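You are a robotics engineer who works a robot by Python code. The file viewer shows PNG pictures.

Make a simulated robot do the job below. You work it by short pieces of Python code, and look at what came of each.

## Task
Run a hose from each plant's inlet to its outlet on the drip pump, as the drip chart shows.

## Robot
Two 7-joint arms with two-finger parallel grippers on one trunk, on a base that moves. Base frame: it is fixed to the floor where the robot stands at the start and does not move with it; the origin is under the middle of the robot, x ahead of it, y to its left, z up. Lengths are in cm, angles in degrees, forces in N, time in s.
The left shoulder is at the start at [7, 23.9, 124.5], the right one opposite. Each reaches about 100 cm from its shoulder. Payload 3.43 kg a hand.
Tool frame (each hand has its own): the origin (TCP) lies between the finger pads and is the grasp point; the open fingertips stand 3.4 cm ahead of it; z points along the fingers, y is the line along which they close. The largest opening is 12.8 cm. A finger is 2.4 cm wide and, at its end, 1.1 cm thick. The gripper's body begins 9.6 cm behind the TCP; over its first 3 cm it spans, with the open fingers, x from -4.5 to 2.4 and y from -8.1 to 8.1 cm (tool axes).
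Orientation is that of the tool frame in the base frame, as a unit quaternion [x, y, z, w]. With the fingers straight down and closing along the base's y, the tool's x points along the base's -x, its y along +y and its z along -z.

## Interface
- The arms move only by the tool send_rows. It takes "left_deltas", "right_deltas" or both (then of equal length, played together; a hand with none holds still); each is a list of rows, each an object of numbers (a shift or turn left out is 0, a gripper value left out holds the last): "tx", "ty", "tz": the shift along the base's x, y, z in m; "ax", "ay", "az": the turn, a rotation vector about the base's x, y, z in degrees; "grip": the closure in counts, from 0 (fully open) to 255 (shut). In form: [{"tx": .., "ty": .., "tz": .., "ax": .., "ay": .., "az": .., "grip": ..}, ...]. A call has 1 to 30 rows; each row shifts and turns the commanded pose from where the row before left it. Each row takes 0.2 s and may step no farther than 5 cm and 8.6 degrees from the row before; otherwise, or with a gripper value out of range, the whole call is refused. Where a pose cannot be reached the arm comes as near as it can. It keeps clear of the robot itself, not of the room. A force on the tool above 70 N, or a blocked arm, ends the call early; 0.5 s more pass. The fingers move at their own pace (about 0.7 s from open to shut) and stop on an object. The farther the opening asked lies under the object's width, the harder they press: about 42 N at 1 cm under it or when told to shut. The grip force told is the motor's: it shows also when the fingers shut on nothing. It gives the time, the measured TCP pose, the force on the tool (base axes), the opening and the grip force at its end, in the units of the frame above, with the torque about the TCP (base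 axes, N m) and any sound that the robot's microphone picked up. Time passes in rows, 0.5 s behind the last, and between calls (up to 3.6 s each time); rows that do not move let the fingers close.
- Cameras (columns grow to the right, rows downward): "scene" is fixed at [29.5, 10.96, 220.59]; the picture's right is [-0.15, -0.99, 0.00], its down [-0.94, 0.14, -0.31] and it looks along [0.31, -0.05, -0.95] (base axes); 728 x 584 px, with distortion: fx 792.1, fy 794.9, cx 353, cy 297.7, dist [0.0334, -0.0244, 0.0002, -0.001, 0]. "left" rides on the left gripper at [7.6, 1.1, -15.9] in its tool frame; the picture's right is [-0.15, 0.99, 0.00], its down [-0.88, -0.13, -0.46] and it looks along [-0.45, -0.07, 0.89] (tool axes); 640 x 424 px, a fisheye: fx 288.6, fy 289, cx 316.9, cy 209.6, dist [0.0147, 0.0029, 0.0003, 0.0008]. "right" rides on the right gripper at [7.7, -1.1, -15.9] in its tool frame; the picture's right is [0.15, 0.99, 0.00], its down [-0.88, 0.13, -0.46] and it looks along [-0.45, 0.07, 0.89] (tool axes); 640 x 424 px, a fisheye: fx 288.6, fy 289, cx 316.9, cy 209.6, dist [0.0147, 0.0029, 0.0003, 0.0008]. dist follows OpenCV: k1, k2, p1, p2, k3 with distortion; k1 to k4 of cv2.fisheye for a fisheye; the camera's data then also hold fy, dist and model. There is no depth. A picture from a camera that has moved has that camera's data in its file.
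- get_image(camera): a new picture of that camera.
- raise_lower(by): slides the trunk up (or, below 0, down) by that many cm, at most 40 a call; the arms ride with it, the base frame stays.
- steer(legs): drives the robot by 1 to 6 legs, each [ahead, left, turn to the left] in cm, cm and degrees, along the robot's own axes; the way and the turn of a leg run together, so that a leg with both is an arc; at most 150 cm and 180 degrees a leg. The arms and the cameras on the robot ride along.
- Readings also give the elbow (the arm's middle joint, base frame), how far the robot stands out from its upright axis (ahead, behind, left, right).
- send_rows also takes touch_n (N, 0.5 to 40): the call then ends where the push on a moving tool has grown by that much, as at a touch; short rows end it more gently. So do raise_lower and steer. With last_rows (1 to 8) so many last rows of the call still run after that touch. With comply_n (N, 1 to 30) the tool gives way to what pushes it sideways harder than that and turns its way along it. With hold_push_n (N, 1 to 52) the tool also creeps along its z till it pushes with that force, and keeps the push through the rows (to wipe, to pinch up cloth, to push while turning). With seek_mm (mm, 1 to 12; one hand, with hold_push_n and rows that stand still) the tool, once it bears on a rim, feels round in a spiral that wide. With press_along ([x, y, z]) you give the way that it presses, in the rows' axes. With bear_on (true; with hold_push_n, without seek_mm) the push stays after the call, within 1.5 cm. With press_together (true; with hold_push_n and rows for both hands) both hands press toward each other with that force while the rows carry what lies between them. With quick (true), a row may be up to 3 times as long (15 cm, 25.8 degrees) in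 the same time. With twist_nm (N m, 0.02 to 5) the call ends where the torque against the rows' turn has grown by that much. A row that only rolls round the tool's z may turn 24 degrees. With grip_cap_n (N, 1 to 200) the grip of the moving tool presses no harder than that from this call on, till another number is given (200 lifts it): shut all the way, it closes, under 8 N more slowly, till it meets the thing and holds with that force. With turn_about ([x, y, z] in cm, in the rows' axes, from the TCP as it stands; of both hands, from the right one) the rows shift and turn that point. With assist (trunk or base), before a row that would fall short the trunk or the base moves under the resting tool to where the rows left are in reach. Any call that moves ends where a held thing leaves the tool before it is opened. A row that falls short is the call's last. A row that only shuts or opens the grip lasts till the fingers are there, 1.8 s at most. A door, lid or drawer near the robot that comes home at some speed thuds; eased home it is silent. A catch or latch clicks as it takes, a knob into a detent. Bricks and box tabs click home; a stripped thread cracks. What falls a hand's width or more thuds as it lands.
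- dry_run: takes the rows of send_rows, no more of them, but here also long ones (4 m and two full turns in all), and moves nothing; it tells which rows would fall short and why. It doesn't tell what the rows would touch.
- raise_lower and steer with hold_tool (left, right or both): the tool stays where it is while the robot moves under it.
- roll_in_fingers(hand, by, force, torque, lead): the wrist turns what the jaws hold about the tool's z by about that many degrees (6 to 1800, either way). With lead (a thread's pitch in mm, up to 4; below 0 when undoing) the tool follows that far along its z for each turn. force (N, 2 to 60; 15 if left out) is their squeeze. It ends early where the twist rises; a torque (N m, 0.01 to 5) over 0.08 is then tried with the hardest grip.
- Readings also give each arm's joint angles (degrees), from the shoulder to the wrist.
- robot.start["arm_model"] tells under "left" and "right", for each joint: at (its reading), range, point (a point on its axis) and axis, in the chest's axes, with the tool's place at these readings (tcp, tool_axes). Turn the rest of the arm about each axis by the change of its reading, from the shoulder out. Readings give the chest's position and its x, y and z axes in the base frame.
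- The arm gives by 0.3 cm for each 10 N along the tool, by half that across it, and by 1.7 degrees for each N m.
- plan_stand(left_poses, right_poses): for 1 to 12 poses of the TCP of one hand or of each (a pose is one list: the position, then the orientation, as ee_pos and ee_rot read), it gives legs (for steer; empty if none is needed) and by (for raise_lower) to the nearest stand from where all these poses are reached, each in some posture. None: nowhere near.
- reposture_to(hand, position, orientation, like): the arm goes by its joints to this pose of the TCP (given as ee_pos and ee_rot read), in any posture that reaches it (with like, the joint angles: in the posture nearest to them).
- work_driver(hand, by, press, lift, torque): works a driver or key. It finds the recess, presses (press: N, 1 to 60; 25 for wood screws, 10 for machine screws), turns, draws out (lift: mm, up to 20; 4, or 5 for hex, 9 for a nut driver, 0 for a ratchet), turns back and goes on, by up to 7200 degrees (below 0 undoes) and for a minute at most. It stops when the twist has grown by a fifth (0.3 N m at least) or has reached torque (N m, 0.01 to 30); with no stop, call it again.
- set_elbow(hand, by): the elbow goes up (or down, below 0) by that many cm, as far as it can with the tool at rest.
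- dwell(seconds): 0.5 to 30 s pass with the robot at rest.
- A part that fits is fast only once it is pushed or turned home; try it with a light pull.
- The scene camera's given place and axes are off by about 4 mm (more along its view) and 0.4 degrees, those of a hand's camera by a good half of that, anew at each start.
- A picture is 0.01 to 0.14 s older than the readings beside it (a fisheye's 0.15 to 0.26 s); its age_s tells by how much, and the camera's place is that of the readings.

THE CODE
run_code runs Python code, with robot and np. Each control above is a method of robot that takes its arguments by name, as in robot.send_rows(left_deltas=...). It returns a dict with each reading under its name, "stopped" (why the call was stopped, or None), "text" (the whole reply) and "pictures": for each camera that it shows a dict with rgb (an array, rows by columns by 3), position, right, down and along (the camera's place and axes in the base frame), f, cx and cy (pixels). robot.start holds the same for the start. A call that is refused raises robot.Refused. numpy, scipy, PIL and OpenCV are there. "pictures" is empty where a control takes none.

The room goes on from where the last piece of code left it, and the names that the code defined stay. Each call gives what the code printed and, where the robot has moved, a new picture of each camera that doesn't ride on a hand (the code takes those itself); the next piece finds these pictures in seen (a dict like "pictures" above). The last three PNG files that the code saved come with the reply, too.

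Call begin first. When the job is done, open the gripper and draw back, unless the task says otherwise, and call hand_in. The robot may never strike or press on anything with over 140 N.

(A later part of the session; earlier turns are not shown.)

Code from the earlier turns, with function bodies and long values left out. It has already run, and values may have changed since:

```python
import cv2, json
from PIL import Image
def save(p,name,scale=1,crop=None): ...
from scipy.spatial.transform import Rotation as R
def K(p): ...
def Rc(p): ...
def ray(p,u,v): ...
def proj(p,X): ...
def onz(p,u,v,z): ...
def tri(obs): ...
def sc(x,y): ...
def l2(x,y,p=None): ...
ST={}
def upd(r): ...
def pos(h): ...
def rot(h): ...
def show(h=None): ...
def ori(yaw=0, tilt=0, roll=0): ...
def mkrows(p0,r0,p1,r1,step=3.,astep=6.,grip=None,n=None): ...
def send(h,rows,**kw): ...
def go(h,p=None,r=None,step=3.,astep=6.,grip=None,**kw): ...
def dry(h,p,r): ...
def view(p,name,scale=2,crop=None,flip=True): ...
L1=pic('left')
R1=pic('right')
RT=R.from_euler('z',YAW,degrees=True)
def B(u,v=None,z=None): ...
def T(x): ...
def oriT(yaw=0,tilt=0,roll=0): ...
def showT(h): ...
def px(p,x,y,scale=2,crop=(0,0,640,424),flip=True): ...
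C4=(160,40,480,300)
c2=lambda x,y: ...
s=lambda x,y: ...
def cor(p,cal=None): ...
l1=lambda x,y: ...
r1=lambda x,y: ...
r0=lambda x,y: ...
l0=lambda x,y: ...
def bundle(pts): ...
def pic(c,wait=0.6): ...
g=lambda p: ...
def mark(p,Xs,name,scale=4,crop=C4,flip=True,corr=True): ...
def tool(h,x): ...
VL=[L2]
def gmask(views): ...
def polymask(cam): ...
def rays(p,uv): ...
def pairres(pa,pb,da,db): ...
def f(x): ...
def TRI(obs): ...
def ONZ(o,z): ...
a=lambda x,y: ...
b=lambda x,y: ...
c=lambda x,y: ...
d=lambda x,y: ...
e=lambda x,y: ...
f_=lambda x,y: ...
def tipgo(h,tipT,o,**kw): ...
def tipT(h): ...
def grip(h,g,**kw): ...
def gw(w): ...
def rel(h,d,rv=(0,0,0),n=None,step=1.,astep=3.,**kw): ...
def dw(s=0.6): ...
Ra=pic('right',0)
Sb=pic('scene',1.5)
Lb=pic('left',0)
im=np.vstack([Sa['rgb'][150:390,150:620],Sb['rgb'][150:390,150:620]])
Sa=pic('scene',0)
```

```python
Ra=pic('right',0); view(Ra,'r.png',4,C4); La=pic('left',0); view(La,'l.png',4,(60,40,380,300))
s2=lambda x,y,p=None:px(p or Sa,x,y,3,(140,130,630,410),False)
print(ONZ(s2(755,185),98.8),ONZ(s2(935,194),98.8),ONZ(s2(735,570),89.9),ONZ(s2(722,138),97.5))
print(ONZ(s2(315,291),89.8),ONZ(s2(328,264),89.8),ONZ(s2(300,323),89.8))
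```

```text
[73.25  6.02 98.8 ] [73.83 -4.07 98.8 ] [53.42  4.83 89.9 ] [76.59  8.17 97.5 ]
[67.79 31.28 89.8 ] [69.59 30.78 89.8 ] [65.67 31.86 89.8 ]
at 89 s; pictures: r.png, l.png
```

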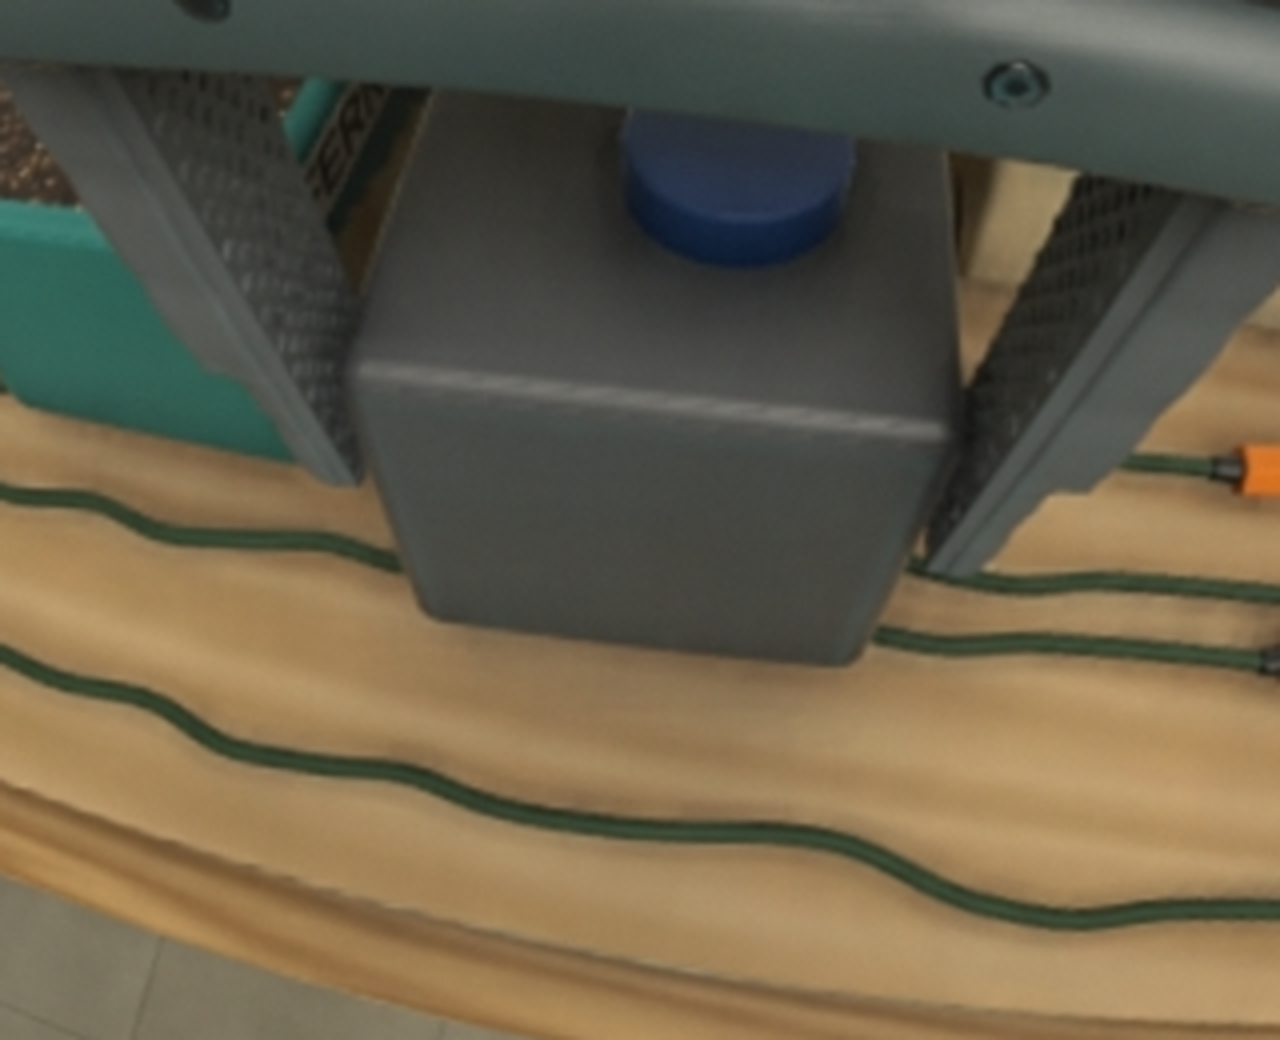

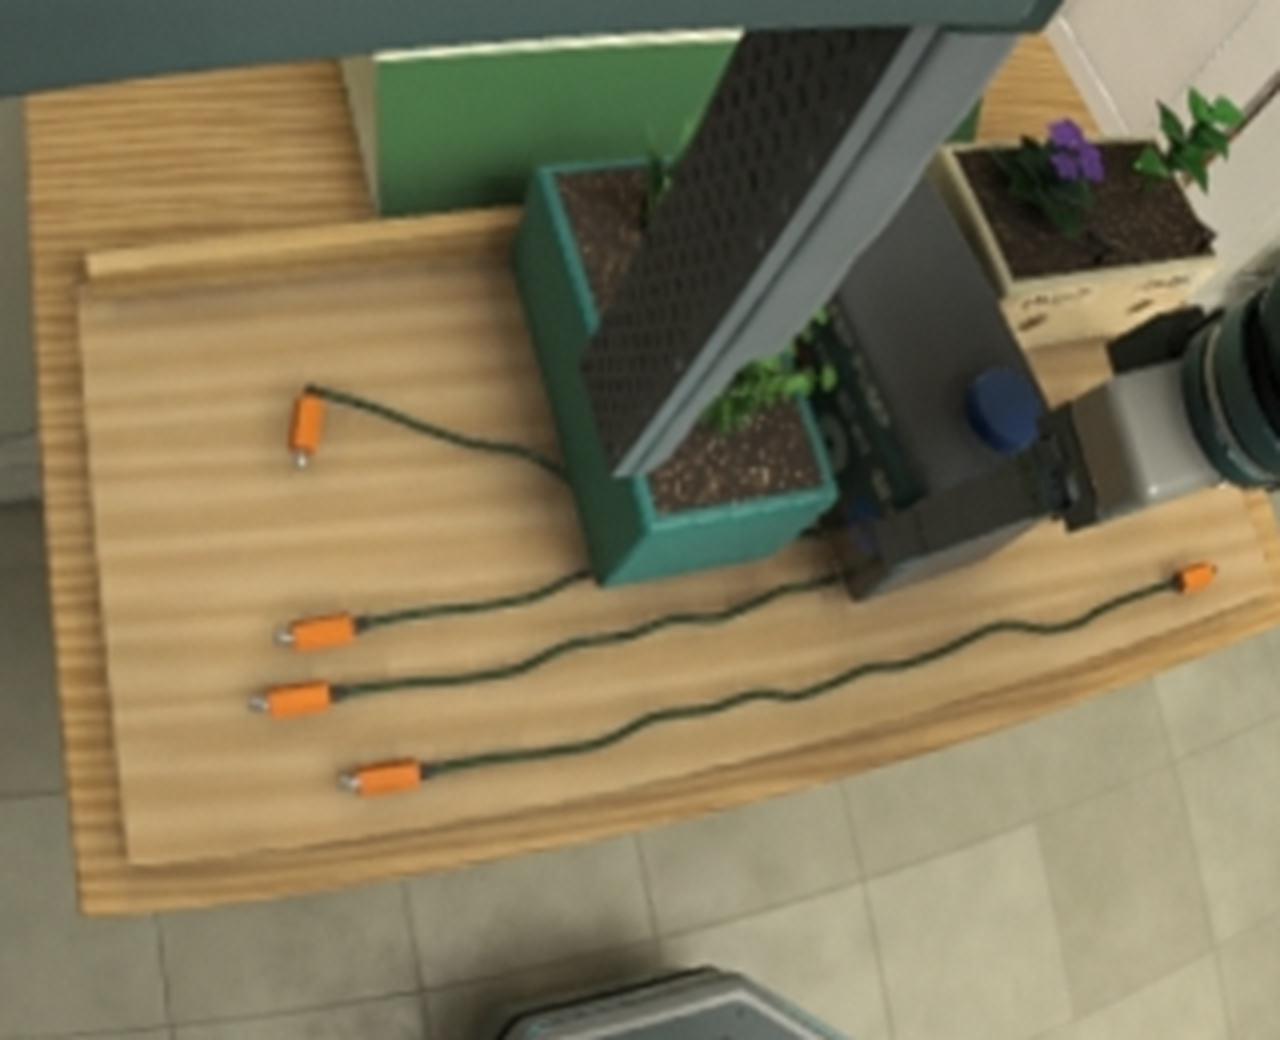

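```python
rel('right',(0,0.65,0),(0,0,1.6),n=4); dw(); showT('right')
grip('right',gw(11.8)); showT('right')
rel('right',(-1,0,9),step=2,touch_n=8); go('right',B(50,-8,124),oriT(0,0),grip=0); showT('right')
for n,o_ in [('safe L',c2(620,800)),('safe R',c2(780,815)),('brush',c2(460,758)),('brush',c2(590,795)),('cab bottom',c2(250,778)),('cab bottom2',px(R1,230,838))]: print(n,ONZ(o_,0))
print('counter edge',TRI([px(L1,289,432),px(R1,221,226),c2(250,312)]))
print('drawer cab front',TRI([px(L1,141,452),px(R1,133,227),c2(143,299)]))
La=pic('left'); view(La,'l.png',2)
```

```text
right T [54.3   0.03 99.66] z [ 0.12  0.01 -0.99] x [-0.99 -0.03 -0.12] F [0.58 7.09 0.1 ] Tq [-0.06  0.03  0.26] w 10.27 gf 41.8 
   q [78.6, 17.3, -100.0, 105.0, -111.6, 79.4, -90.7] elbT [ 47.77 -33.51 129.95] 
right T [54.33 -0.14 99.42] z [ 0.12  0.01 -0.99] x [-0.99 -0.03 -0.12] F [ 0.24 -1.28  0.4 ] Tq [-0.01  0.02  0.01] w 11.76 gf 0.0 
   q [78.7, 17.0, -100.0, 104.5, -111.3, 79.7, -90.8] elbT [ 47.73 -33.43 129.79] 
right T [ 50.17  -7.85 123.86] z [ 0.  0. -1.] x [-1.  0. -0.] F [-0.49  0.28 -0.1 ] Tq [-0.03  0.03 -0.02] w 12.76 gf 0.0 
   q [98.2, 28.4, -84.8, 116.5, -79.8, 94.6, -91.0] elbT [ 45.63 -41.52 144.64] 
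safe L [68.88  8.98  0.  ]
safe R [ 69.25 -24.47   0.  ]
brush [70.74 43.99  0.  ]
brush [68.88 15.21  0.  ]
cab bottom [49.2  88.72  0.  ]
cab bottom2 [-40.5   90.37   0.  ]
counter edge (array([99.94, 82.68, 84.27]), [0.04, 0.63, 0.67])
drawer cab front (array([ 99.48, 114.54,  86.42]), [0.12, 0.38, 0.5])
at 98 s; pictures: scene, l.png
```

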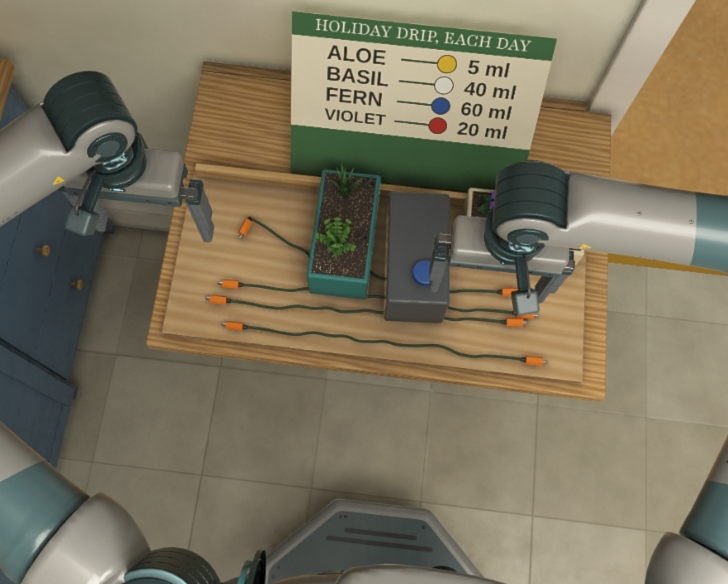

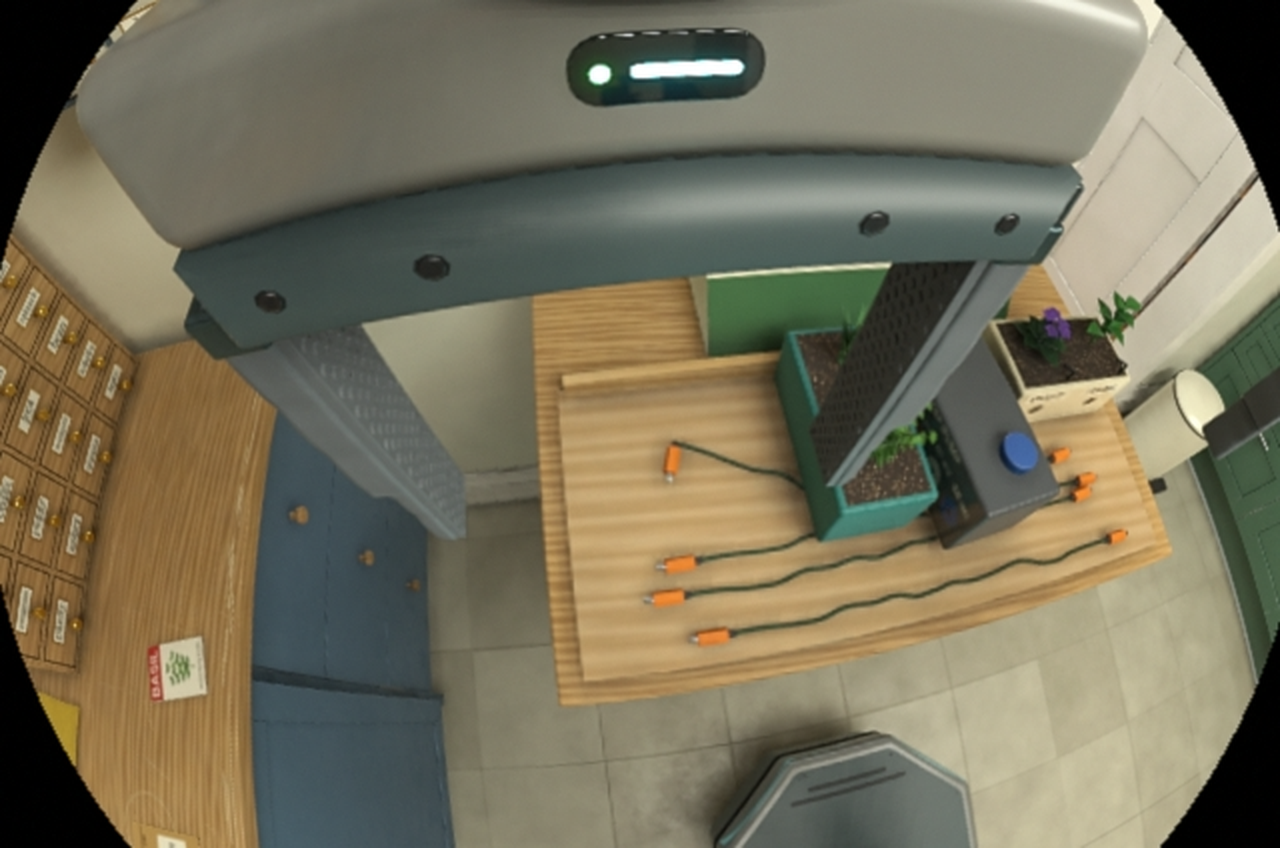

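```python
def plugs(p,z=89.85,minA=25):
    q=cor(p); hsv=cv2.cvtColor(p['rgb'],cv2.COLOR_RGB2HSV)
    rgb=p['rgb'].astype(float)
    m=((hsv[...,0]>=5)&(hsv[...,0]<=16)&(hsv[...,1]>170)&(hsv[...,2]>110)).astype(np.uint8)
    m=cv2.morphologyEx(m,cv2.MORPH_CLOSE,np.ones((3,3),np.uint8))
    n,lab,st,ce=cv2.connectedComponentsWithStats(m); out=[]
    for i in range(1,n):
        if st[i,4]<minA: continue
        vv,uu=np.nonzero(lab==i); d=rays(q,np.c_[uu,vv])@Rc(q).T
        X=T(q['position']+d*((z-q['position'][2])/d[:,2])[:,None])
        c=X.mean(0)
        if not(44<c[0]<80 and -30<c[1]<44): continue
        rect=cv2.minAreaRect(X[:,:2].astype(np.float32)); w,V=np.linalg.eigh(np.cov(X[:,:2].T)); ang=np.degrees(np.arctan2(V[1,1],V[0,1]))%180
        out.append(dict(c=c,ang=round(ang,1),size=np.sqrt(12*w[::-1]),A=int(st[i,4]),px=ce[i]))
    return out
def pp(p,**k):
    for o_ in plugs(p,**k): print(o_)
go('left',B(66,32,112),oriT(-15,0),grip=gw(4)); go('left',B(67.8,31.3,100),oriT(-15,0)); showT('left')
La=pic('left'); view(La,'l.png',4,C4); pp(La)
```

```text
go err 0.51 0.4
left T [ 67.74  31.24 100.16] z [ 0. -0. -1.] x [-0.96  0.27 -0.  ] F [ 0.25 -0.55  0.3 ] Tq [-0.02 -0.01  0.04] w 4.03 gf 0.0 
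   q [78.0, 41.9, -93.2, 81.6, -97.6, 77.2, -154.6] elbT [ 40.19  50.08 132.  ] 
{'c': array([54.27, 33.73, 89.85]), 'ang': np.float64(90.0), 'size': array([2.86, 0.59]), 'A': 205, 'px': array([280.83,   9.63])}
{'c': array([56.99, 32.27, 89.85]), 'ang': np.float64(98.1), 'size': array([2.66, 1.49]), 'A': 386, 'px': array([278.28,  43.44])}
{'c': array([67.74, 31.21, 89.85]), 'ang': np.float64(162.3), 'size': array([2.89, 1.46]), 'A': 460, 'px': array([317.02, 154.5 ])}
at 103 s; pictures: scene, l.png
```

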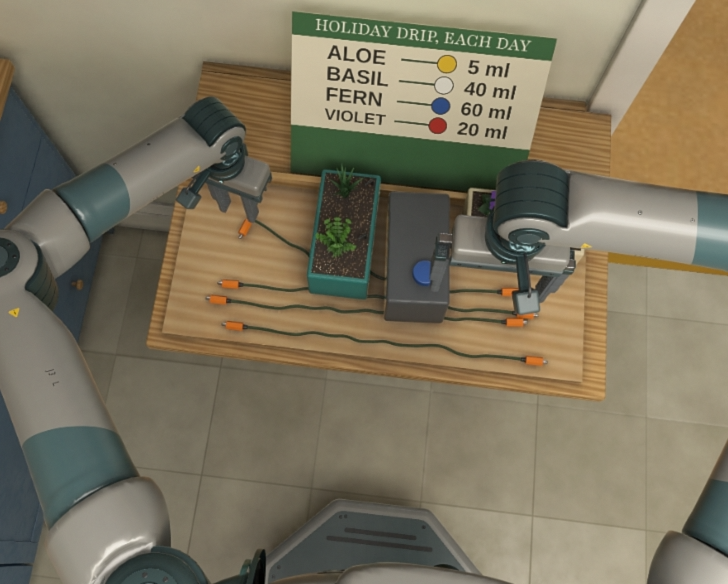

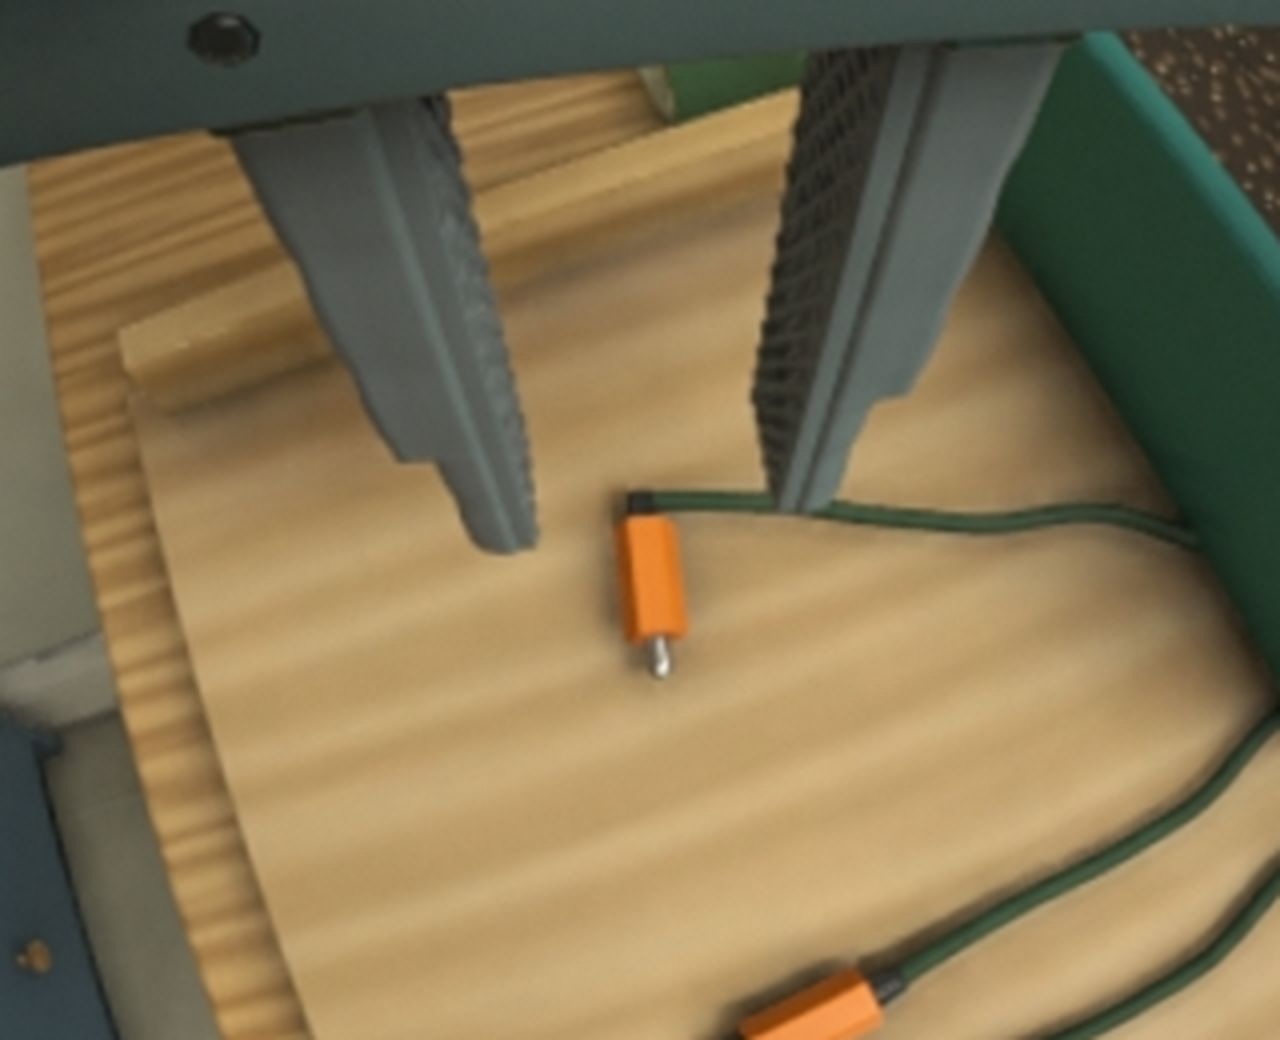

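```python
o=oriT(-17,0)
tipgo('left',(67.5,31.3,90.6),o,step=2,grip=gw(3.2)); dw(); print(tipT('left'))
rel('left',(0,0,-2.0),step=0.15,touch_n=3); dw(); showT('left'); print(tipT('left'))
La=pic('left',0); view(La,'l.png',4,C4)
```

```text
[67.46 31.24 90.51]
stopped: stopped in row 12 (left hand): the force on the tool changed by as much as was asked; the commanded pose now lies on the row's line, as far along as the tool got
left T [67.49 31.32 92.6 ] z [ 0.  0. -1.] x [-0.96  0.29  0.  ] F [0.02 0.32 0.9 ] Tq [-0.02  0.03  0.01] w 3.2 gf 0.6 
   q [72.0, 39.2, -94.4, 75.5, -100.2, 71.1, -158.3] elbT [ 40.03  48.53 127.9 ] 
[67.49 31.32 89.2 ]
at 109 s; pictures: scene, l.png
```

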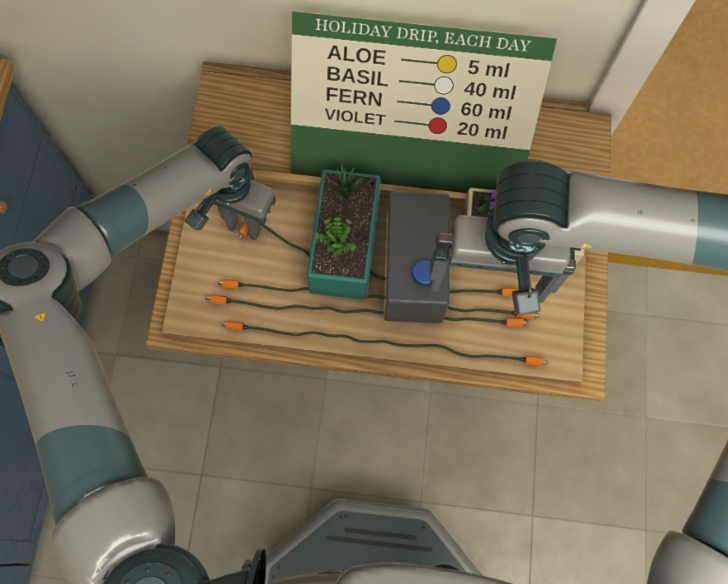

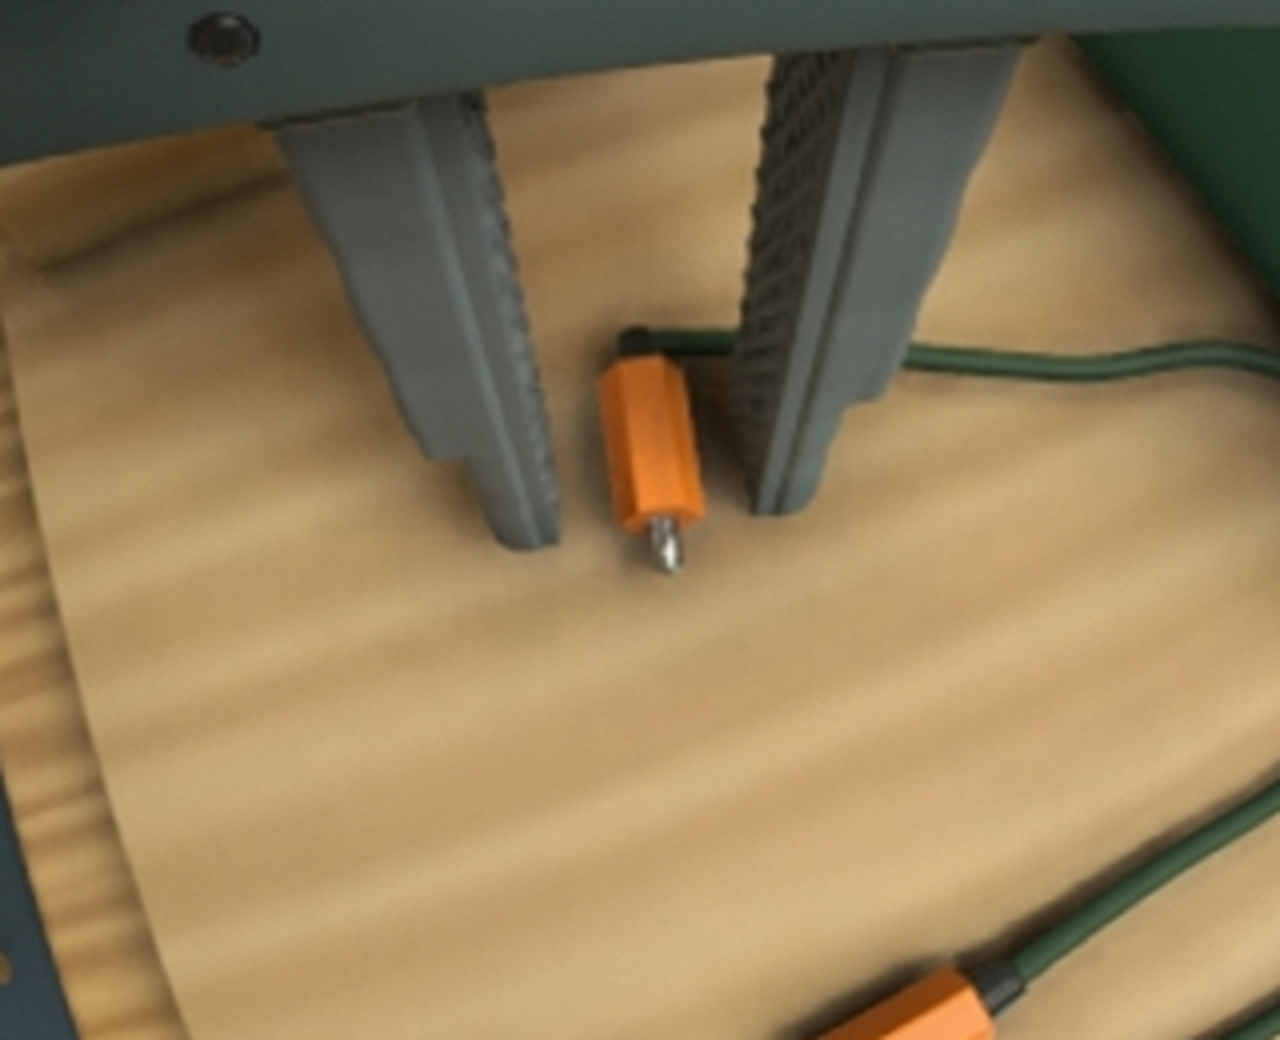

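```python
ZT=89.2
tipgo('left',(67.5,31.3,98),oriT(-17,0),step=2)
go('left',None,oriT(73,0),astep=8); go('left',B(67.6,31.3,101),oriT(162.5,0),astep=8); dw(); showT('left')
La=pic('left',0); pp(La)
def goc(h,p,r,tol=0.12,**kw):
    go(h,p,r,**kw); 
    if ST['stopped']: return
    dw(0.5)
    if np.linalg.norm(pos(h)-p)>tol or np.degrees((r*rot(h).inv()).magnitude())>0.5:
        kw.pop('grip',None); go(h,p,r,**kw)
def tipgoc(h,t,o,**kw): return goc(h,B(*t)-o.apply([0,0,3.4]),o,**kw)
o=oriT(162.5,0)
tipgoc('left',(67.6,31.27,90.6),o,step=2); rel('left',(0,0,ZT+0.15-tipT('left')[2]),step=0.3,touch_n=3); print(tipT('left'))
grip('left',255,grip_cap_n=15); showT('left')
La=pic('left'); view(La,'l.png',4,C4)
```

```text
left T [ 67.52  31.2  101.24] z [ 0. -0. -1.] x [ 0.95 -0.3   0.  ] F [-0.56  0.16  0.  ] Tq [-0.02 -0.01 -0.02] w 3.2 gf 0.0 
   q [73.3, 42.0, -83.5, 82.5, -101.9, 83.5, 22.9] elbT [ 39.63  49.92 129.55] 
{'c': array([67.7 , 31.15, 89.85]), 'ang': np.float64(160.8), 'size': array([2.71, 1.4 ]), 'A': 395, 'px': array([315.3 , 150.48])}
{'c': array([57.09, 32.79, 89.85]), 'ang': np.float64(107.6), 'size': array([1.45, 0.95]), 'A': 84, 'px': array([343.71, 240.57])}
{'c': array([53.97, 33.95, 89.85]), 'ang': np.float64(102.2), 'size': array([2.48, 1.28]), 'A': 176, 'px': array([345.02, 263.94])}
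[67.75 31.51 89.33]
left T [67.71 31.29 92.79] z [-0. -0. -1.] x [ 0.95 -0.3   0.  ] F [-1.45 -1.94  0.  ] Tq [-0.05  0.06 -0.04] w 1.38 gf 12.1 
   q [67.4, 39.1, -85.9, 75.1, -104.5, 75.5, 19.5] elbT [ 39.46  48.4  125.62]
at 123 s; pictures: scene, l.png
```

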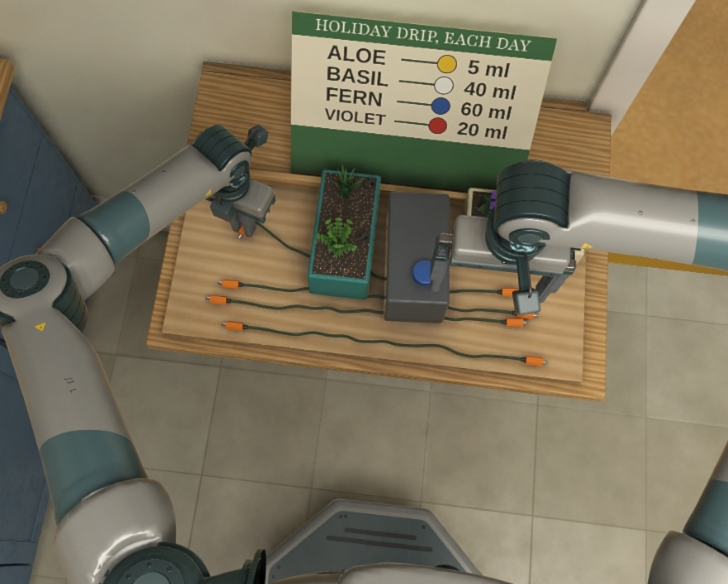

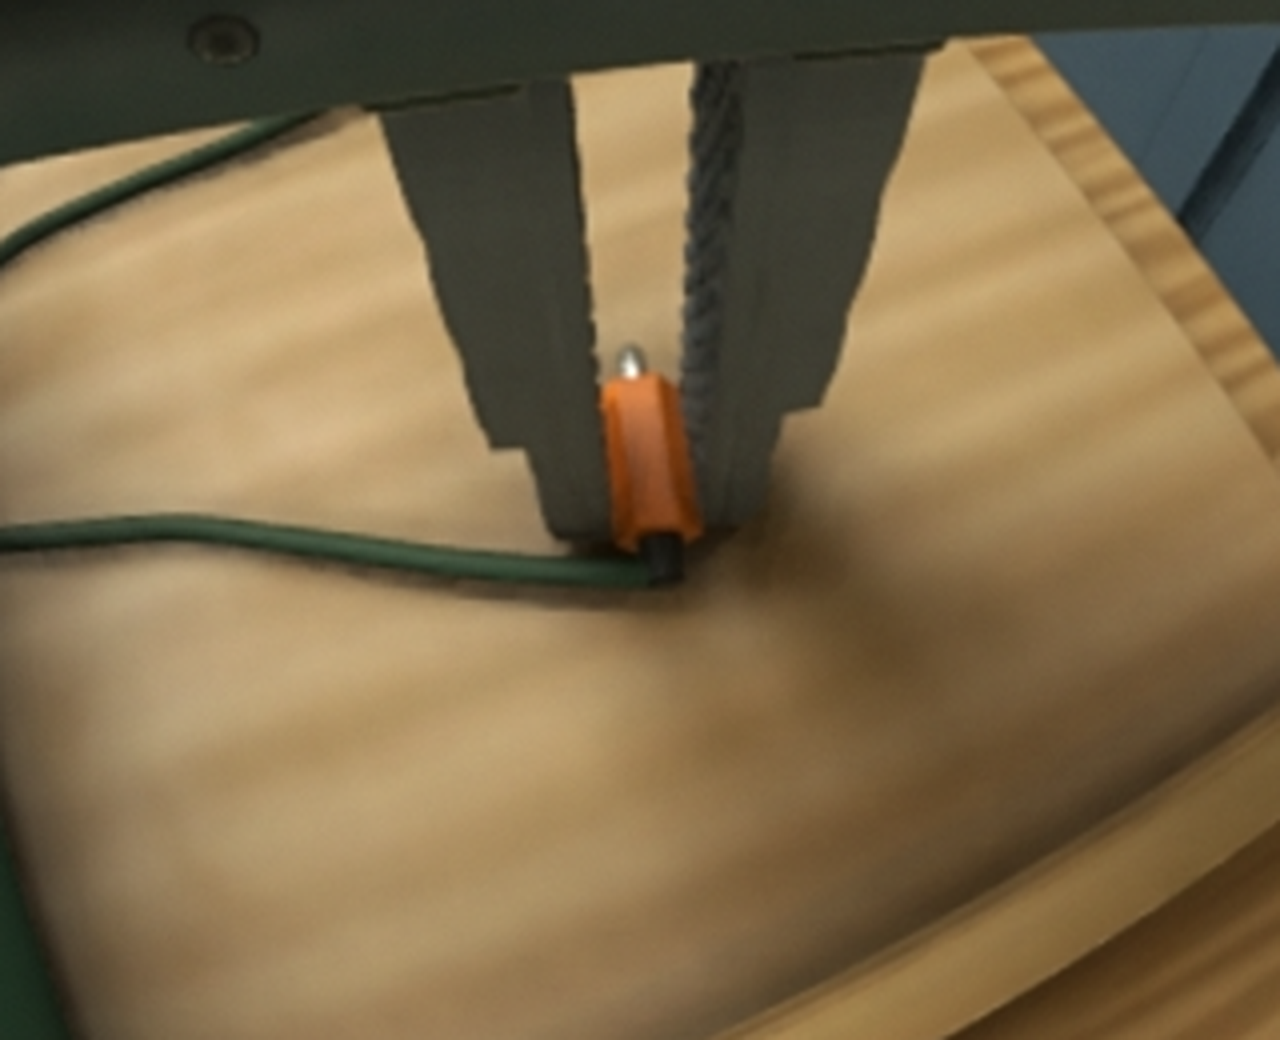

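```python
rel('left',(0,0,0.8))
tipgo('left',(62.0,33.7,90.1),oriT(92,0),step=1,astep=5); showT('left')
tipgo('left',(62.0,33.7,89.4),oriT(92,0),step=0.3,touch_n=3); grip('left',gw(2.6)); 
rel('left',(0,0,8),step=2); La=pic('left'); view(La,'l.png',4,C4); pp(La)
go('left',B(56,40,118),oriT(60,0)); go('left',B(45,42,126),oriT(0,0),grip=0); showT('left')
```

```text
left T [62.09 33.76 93.53] z [ 0.01  0.   -1.  ] x [ 0.04 -1.   -0.  ] F [-0.42  0.41 -0.8 ] Tq [ 0.02  0.04 -0.01] w 1.39 gf 11.9 
   q [68.8, 47.6, -90.8, 88.8, -104.9, 73.3, -44.4] elbT [ 35.81  53.26 127.77] 
{'c': array([49.82, 30.57, 89.85]), 'ang': np.float64(100.7), 'size': array([2.8 , 1.07]), 'A': 227, 'px': array([439.55, 110.11])}
{'c': array([57.  , 32.22, 89.85]), 'ang': np.float64(92.4), 'size': array([2.83, 1.39]), 'A': 431, 'px': array([368.31, 130.81])}
{'c': array([53.92, 33.92, 89.85]), 'ang': np.float64(91.9), 'size': array([2.78, 1.42]), 'A': 383, 'px': array([400.29, 145.68])}
{'c': array([62.04, 34.1 , 89.85]), 'ang': np.float64(95.6), 'size': array([2.87, 1.45]), 'A': 444, 'px': array([316.92, 154.86])}
left T [ 45.14  42.14 126.17] z [-0. -0. -1.] x [-1.  0.  0.] F [-0.08  0.29  0.2 ] Tq [0.04 0.01 0.  ] w 12.76 gf 0.0 
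   q [92.0, 74.6, -73.4, 122.5, -79.5, 105.1, -130.7] elbT [ 21.21  64.34 140.54]
at 137 s; pictures: scene, l.png
```

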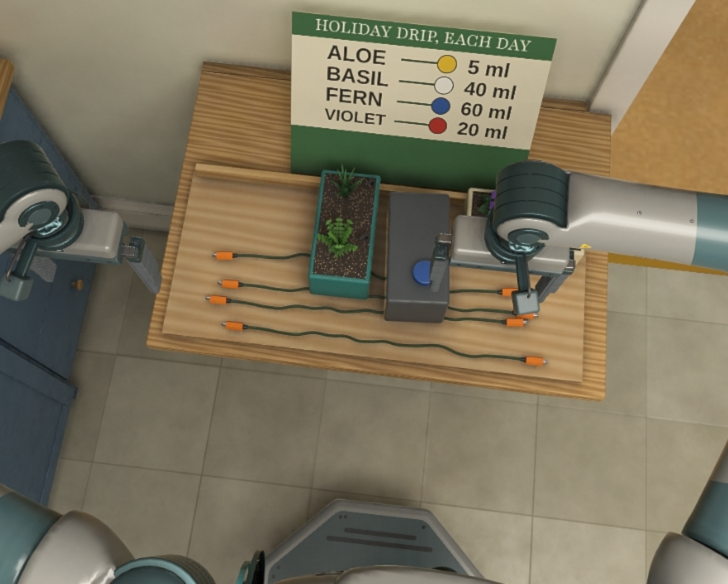

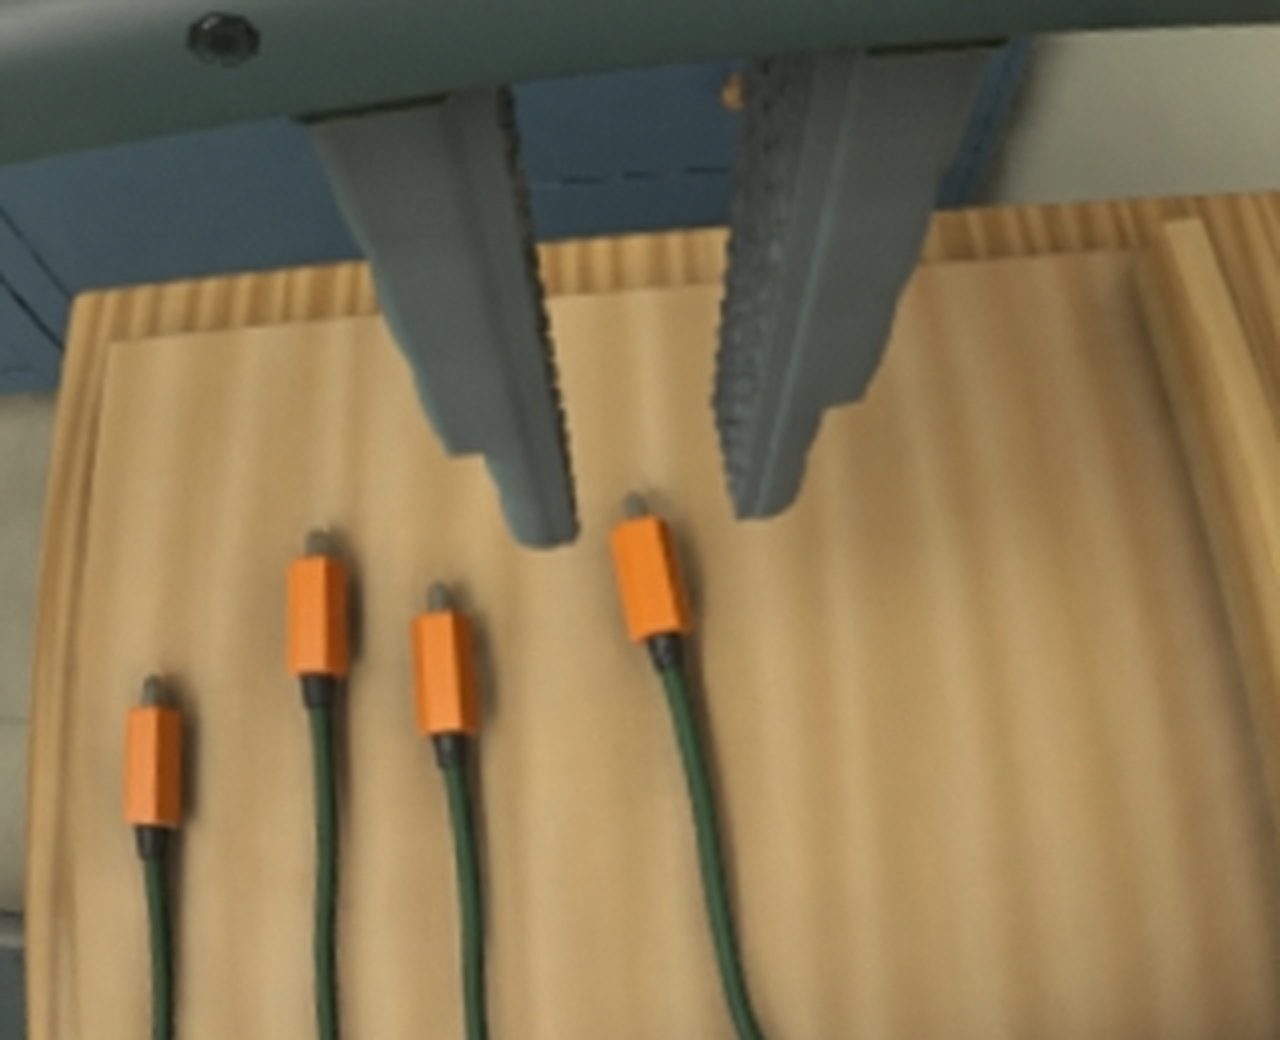

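```python
r=upd(robot.steer(legs=[[5,16,0]])); print(r['stopped'],r['robot x, y, heading'],T([*r['robot x, y, heading'][:2],0]))
go('right',B(62,13,122),oriT(0,0)); go('right',B(66.8,13,116),oriT(0,0)); showT('right')
Ra=pic('right'); view(Ra,'r.png',4,(160,10,480,270)); Sa=pic('scene',0); 
print(dry('right',B(66.8,13,97.4),oriT(0,0))); print(dry('right',B(71.5,29,97),oriT(-90,0)))
```

```text
None [22.48, 22.82, -14.9] [ 4.58 16.36  0.  ]
right T [ 66.81  13.15 115.87] z [-0.01 -0.   -1.  ] x [-1.   -0.    0.01] F [-0.01  0.41 -0.1 ] Tq [0.01 0.   0.01] w 12.76 gf 0.1 
   q [90.7, 18.7, -89.4, 91.6, -89.3, 90.8, -107.0] elbT [ 53.65 -18.52 139.15] 
every row is in reach
every row is in reach
at 142 s; pictures: scene, r.png
```

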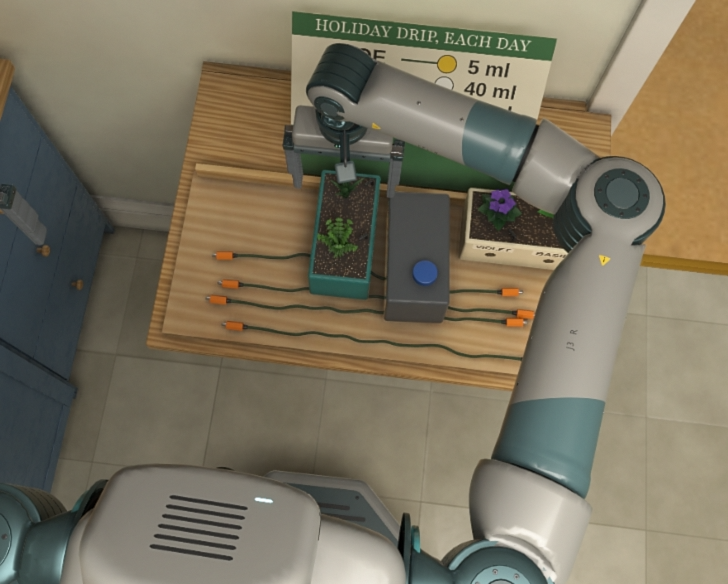

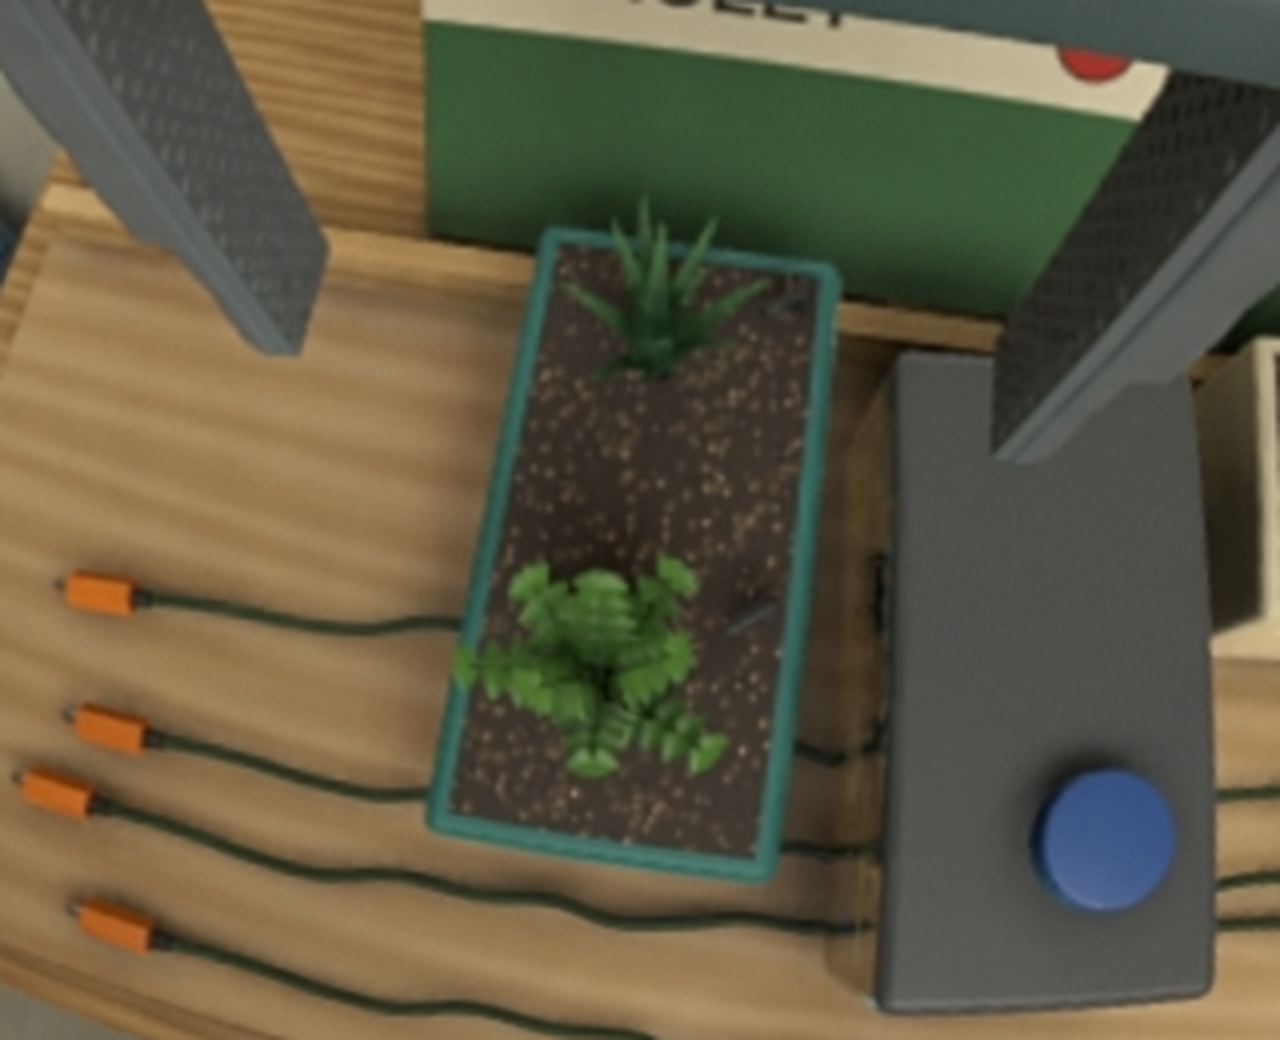

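```python
C5=(160,10,480,270)
a=lambda x,y:px(Ra,x,y,4,C5)
for n,xy,z in [('tBL',(543,227),97.4),('tBR',(841,266),97.4),('tFR',(775,876),97.9),('tFL',(425,822),97.9),('pBL',(895,352),98.7),('pFL',(878,1008),99.3),('pFR',(1213,993),99.3),('pFLbot',(826,972),89.9)]: print(n,ONZ(a(*xy),z))
e=lambda x,y:px(VL[3],x,y,4,C4)
print('fern top',TRI([e(833,378),f_(515,502),a(600,585)]))
```

```text
tBL [76.41 18.31 97.4 ]
tBR [76.47  8.18 97.4 ]
tFR [56.93  8.15 97.9 ]
tFL [56.88 18.2  97.9 ]
pBL [73.08  6.38 98.7 ]
pFL [53.54  4.99 99.3 ]
pFR [54.11 -4.99 99.3 ]
pFLbot [53.11  4.96 89.9 ]
fern top (array([ 63.1 ,  13.85, 108.24]), [0.35, 0.21, 0.16])
at 142 s; pictures: none, as the robot has not moved
```

```python
o=oriT(4.1,0)
go('right',B(63.6,0.55,116),o,grip=gw(11.4)); tipgoc('right',(63.6,0.55,100.3),o,step=2); dw(); print(tipT('right'))
Ra=pic('right',0); view(Ra,'r.png',4,C4)
a=lambda x,y:px(Ra,x,y,4,C4)
mark(Ra,[B(53.54,4.99,99.3),B(54.11,-4.99,99.3),B(63.3,5.68,99),B(64,-4.5,99),B(63,8.15,97.7),B(56.93,8.15,97.9)],'r.png')
```

```text
[ 63.51   0.52 100.21]
at 148 s; pictures: scene, r.png
```

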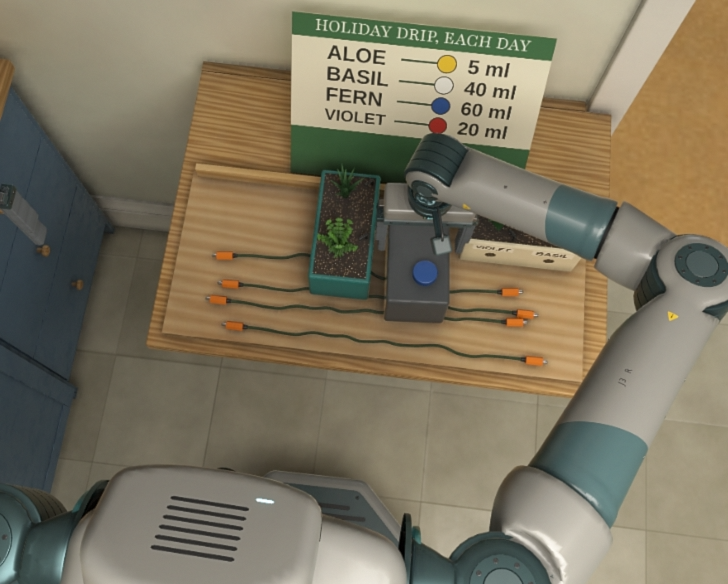

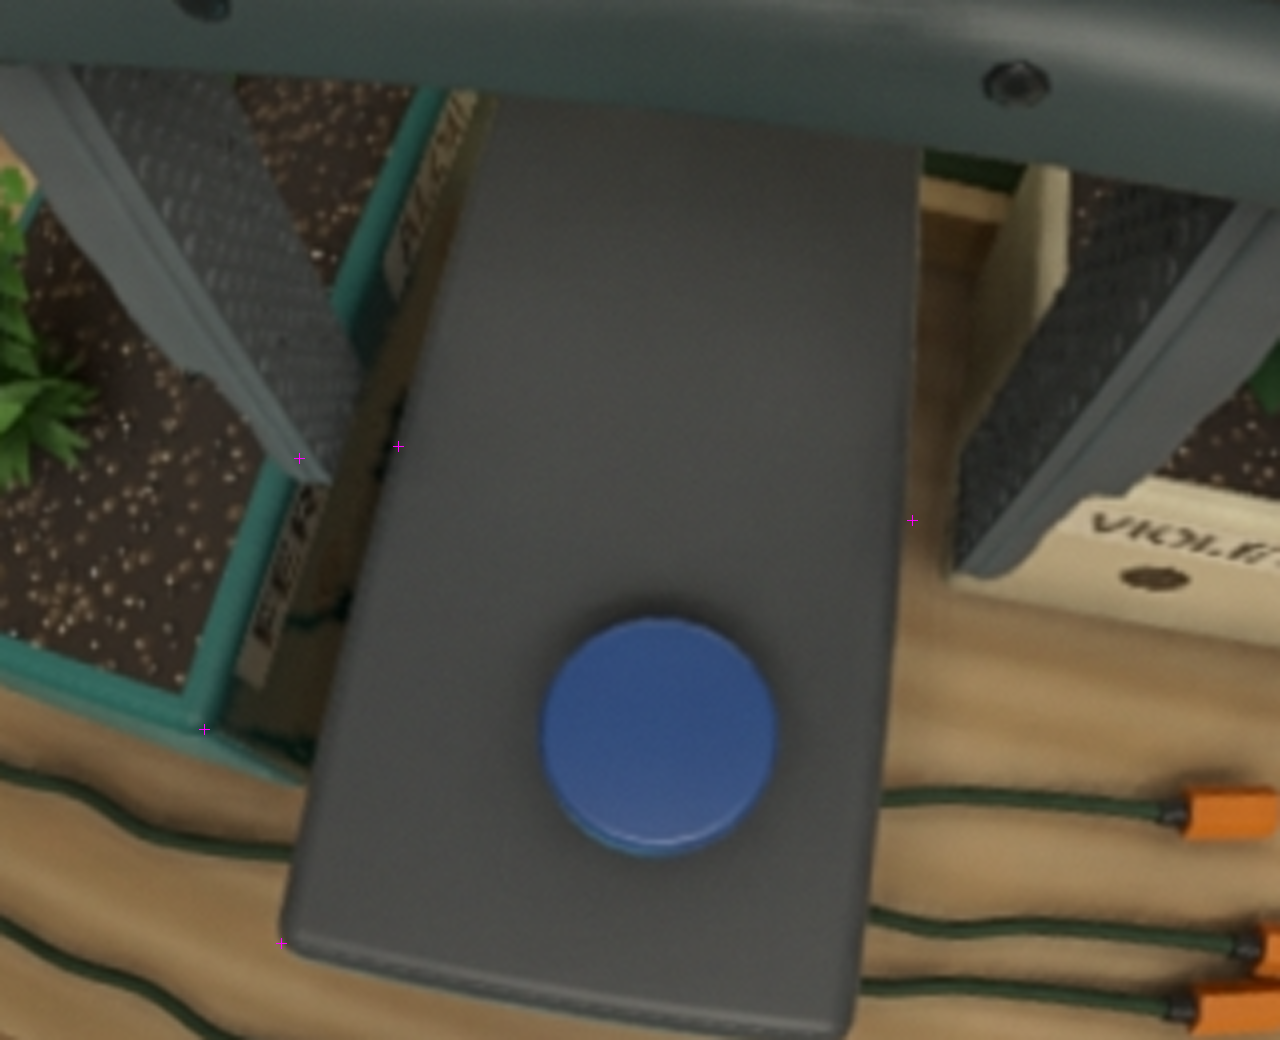

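```python
tipgo('right',(63.55,0.6,94.8),o,step=1,touch_n=4,grip=gw(11.15)); showT('right'); print(tipT('right'))
if not ST['stopped']:
    grip('right',gw(10.3)); grip('right',gw(7),grip_cap_n=200); showT('right')
    rel('right',(0,0,0.8),step=0.2); dw(); showT('right')
    rel('right',(0,0,0.9),step=0.3); dw(); showT('right')
Ra=pic('right',0); view(Ra,'r.png',4,C4)
```

```text
right T [63.73  0.67 98.31] z [-0.01  0.   -1.  ] x [-1.   -0.07  0.01] F [-0.08 -0.85 -0.5 ] Tq [0.04 0.   0.  ] w 11.12 gf 0.1 
   q [75.9, 33.7, -95.6, 99.5, -103.9, 78.8, -116.4] elbT [ 47.92 -28.9  129.33] 
[63.71  0.67 94.91]
right T [63.72  0.65 98.32] z [-0.  0. -1.] x [-1.   -0.07  0.  ] F [-0.65  0.86  0.  ] Tq [ 0.02  0.01 -0.01] w 10.23 gf 41.8 
   q [75.9, 33.8, -95.6, 99.7, -104.2, 78.7, -116.2] elbT [ 48.03 -28.87 129.43] 
right T [63.58  0.66 98.49] z [-0.  0. -1.] x [-1.   -0.07  0.  ] F [ -0.17  -0.15 -19.8 ] Tq [-0.01 -0.05 -0.02] w 10.23 gf 41.8 
   q [76.1, 34.0, -95.6, 100.4, -104.3, 79.0, -115.7] elbT [ 47.85 -29.04 129.61] 
right T [ 63.66   0.63 100.06] z [-0.  0. -1.] x [-1.   -0.07  0.  ] F [  0.06  -0.61 -19.1 ] Tq [-0.   -0.06  0.01] w 10.23 gf 42.0 
   q [78.5, 34.3, -96.2, 101.7, -102.3, 79.5, -115.0] elbT [ 47.99 -29.   130.87]
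at 155 s; pictures: scene, r.png
```

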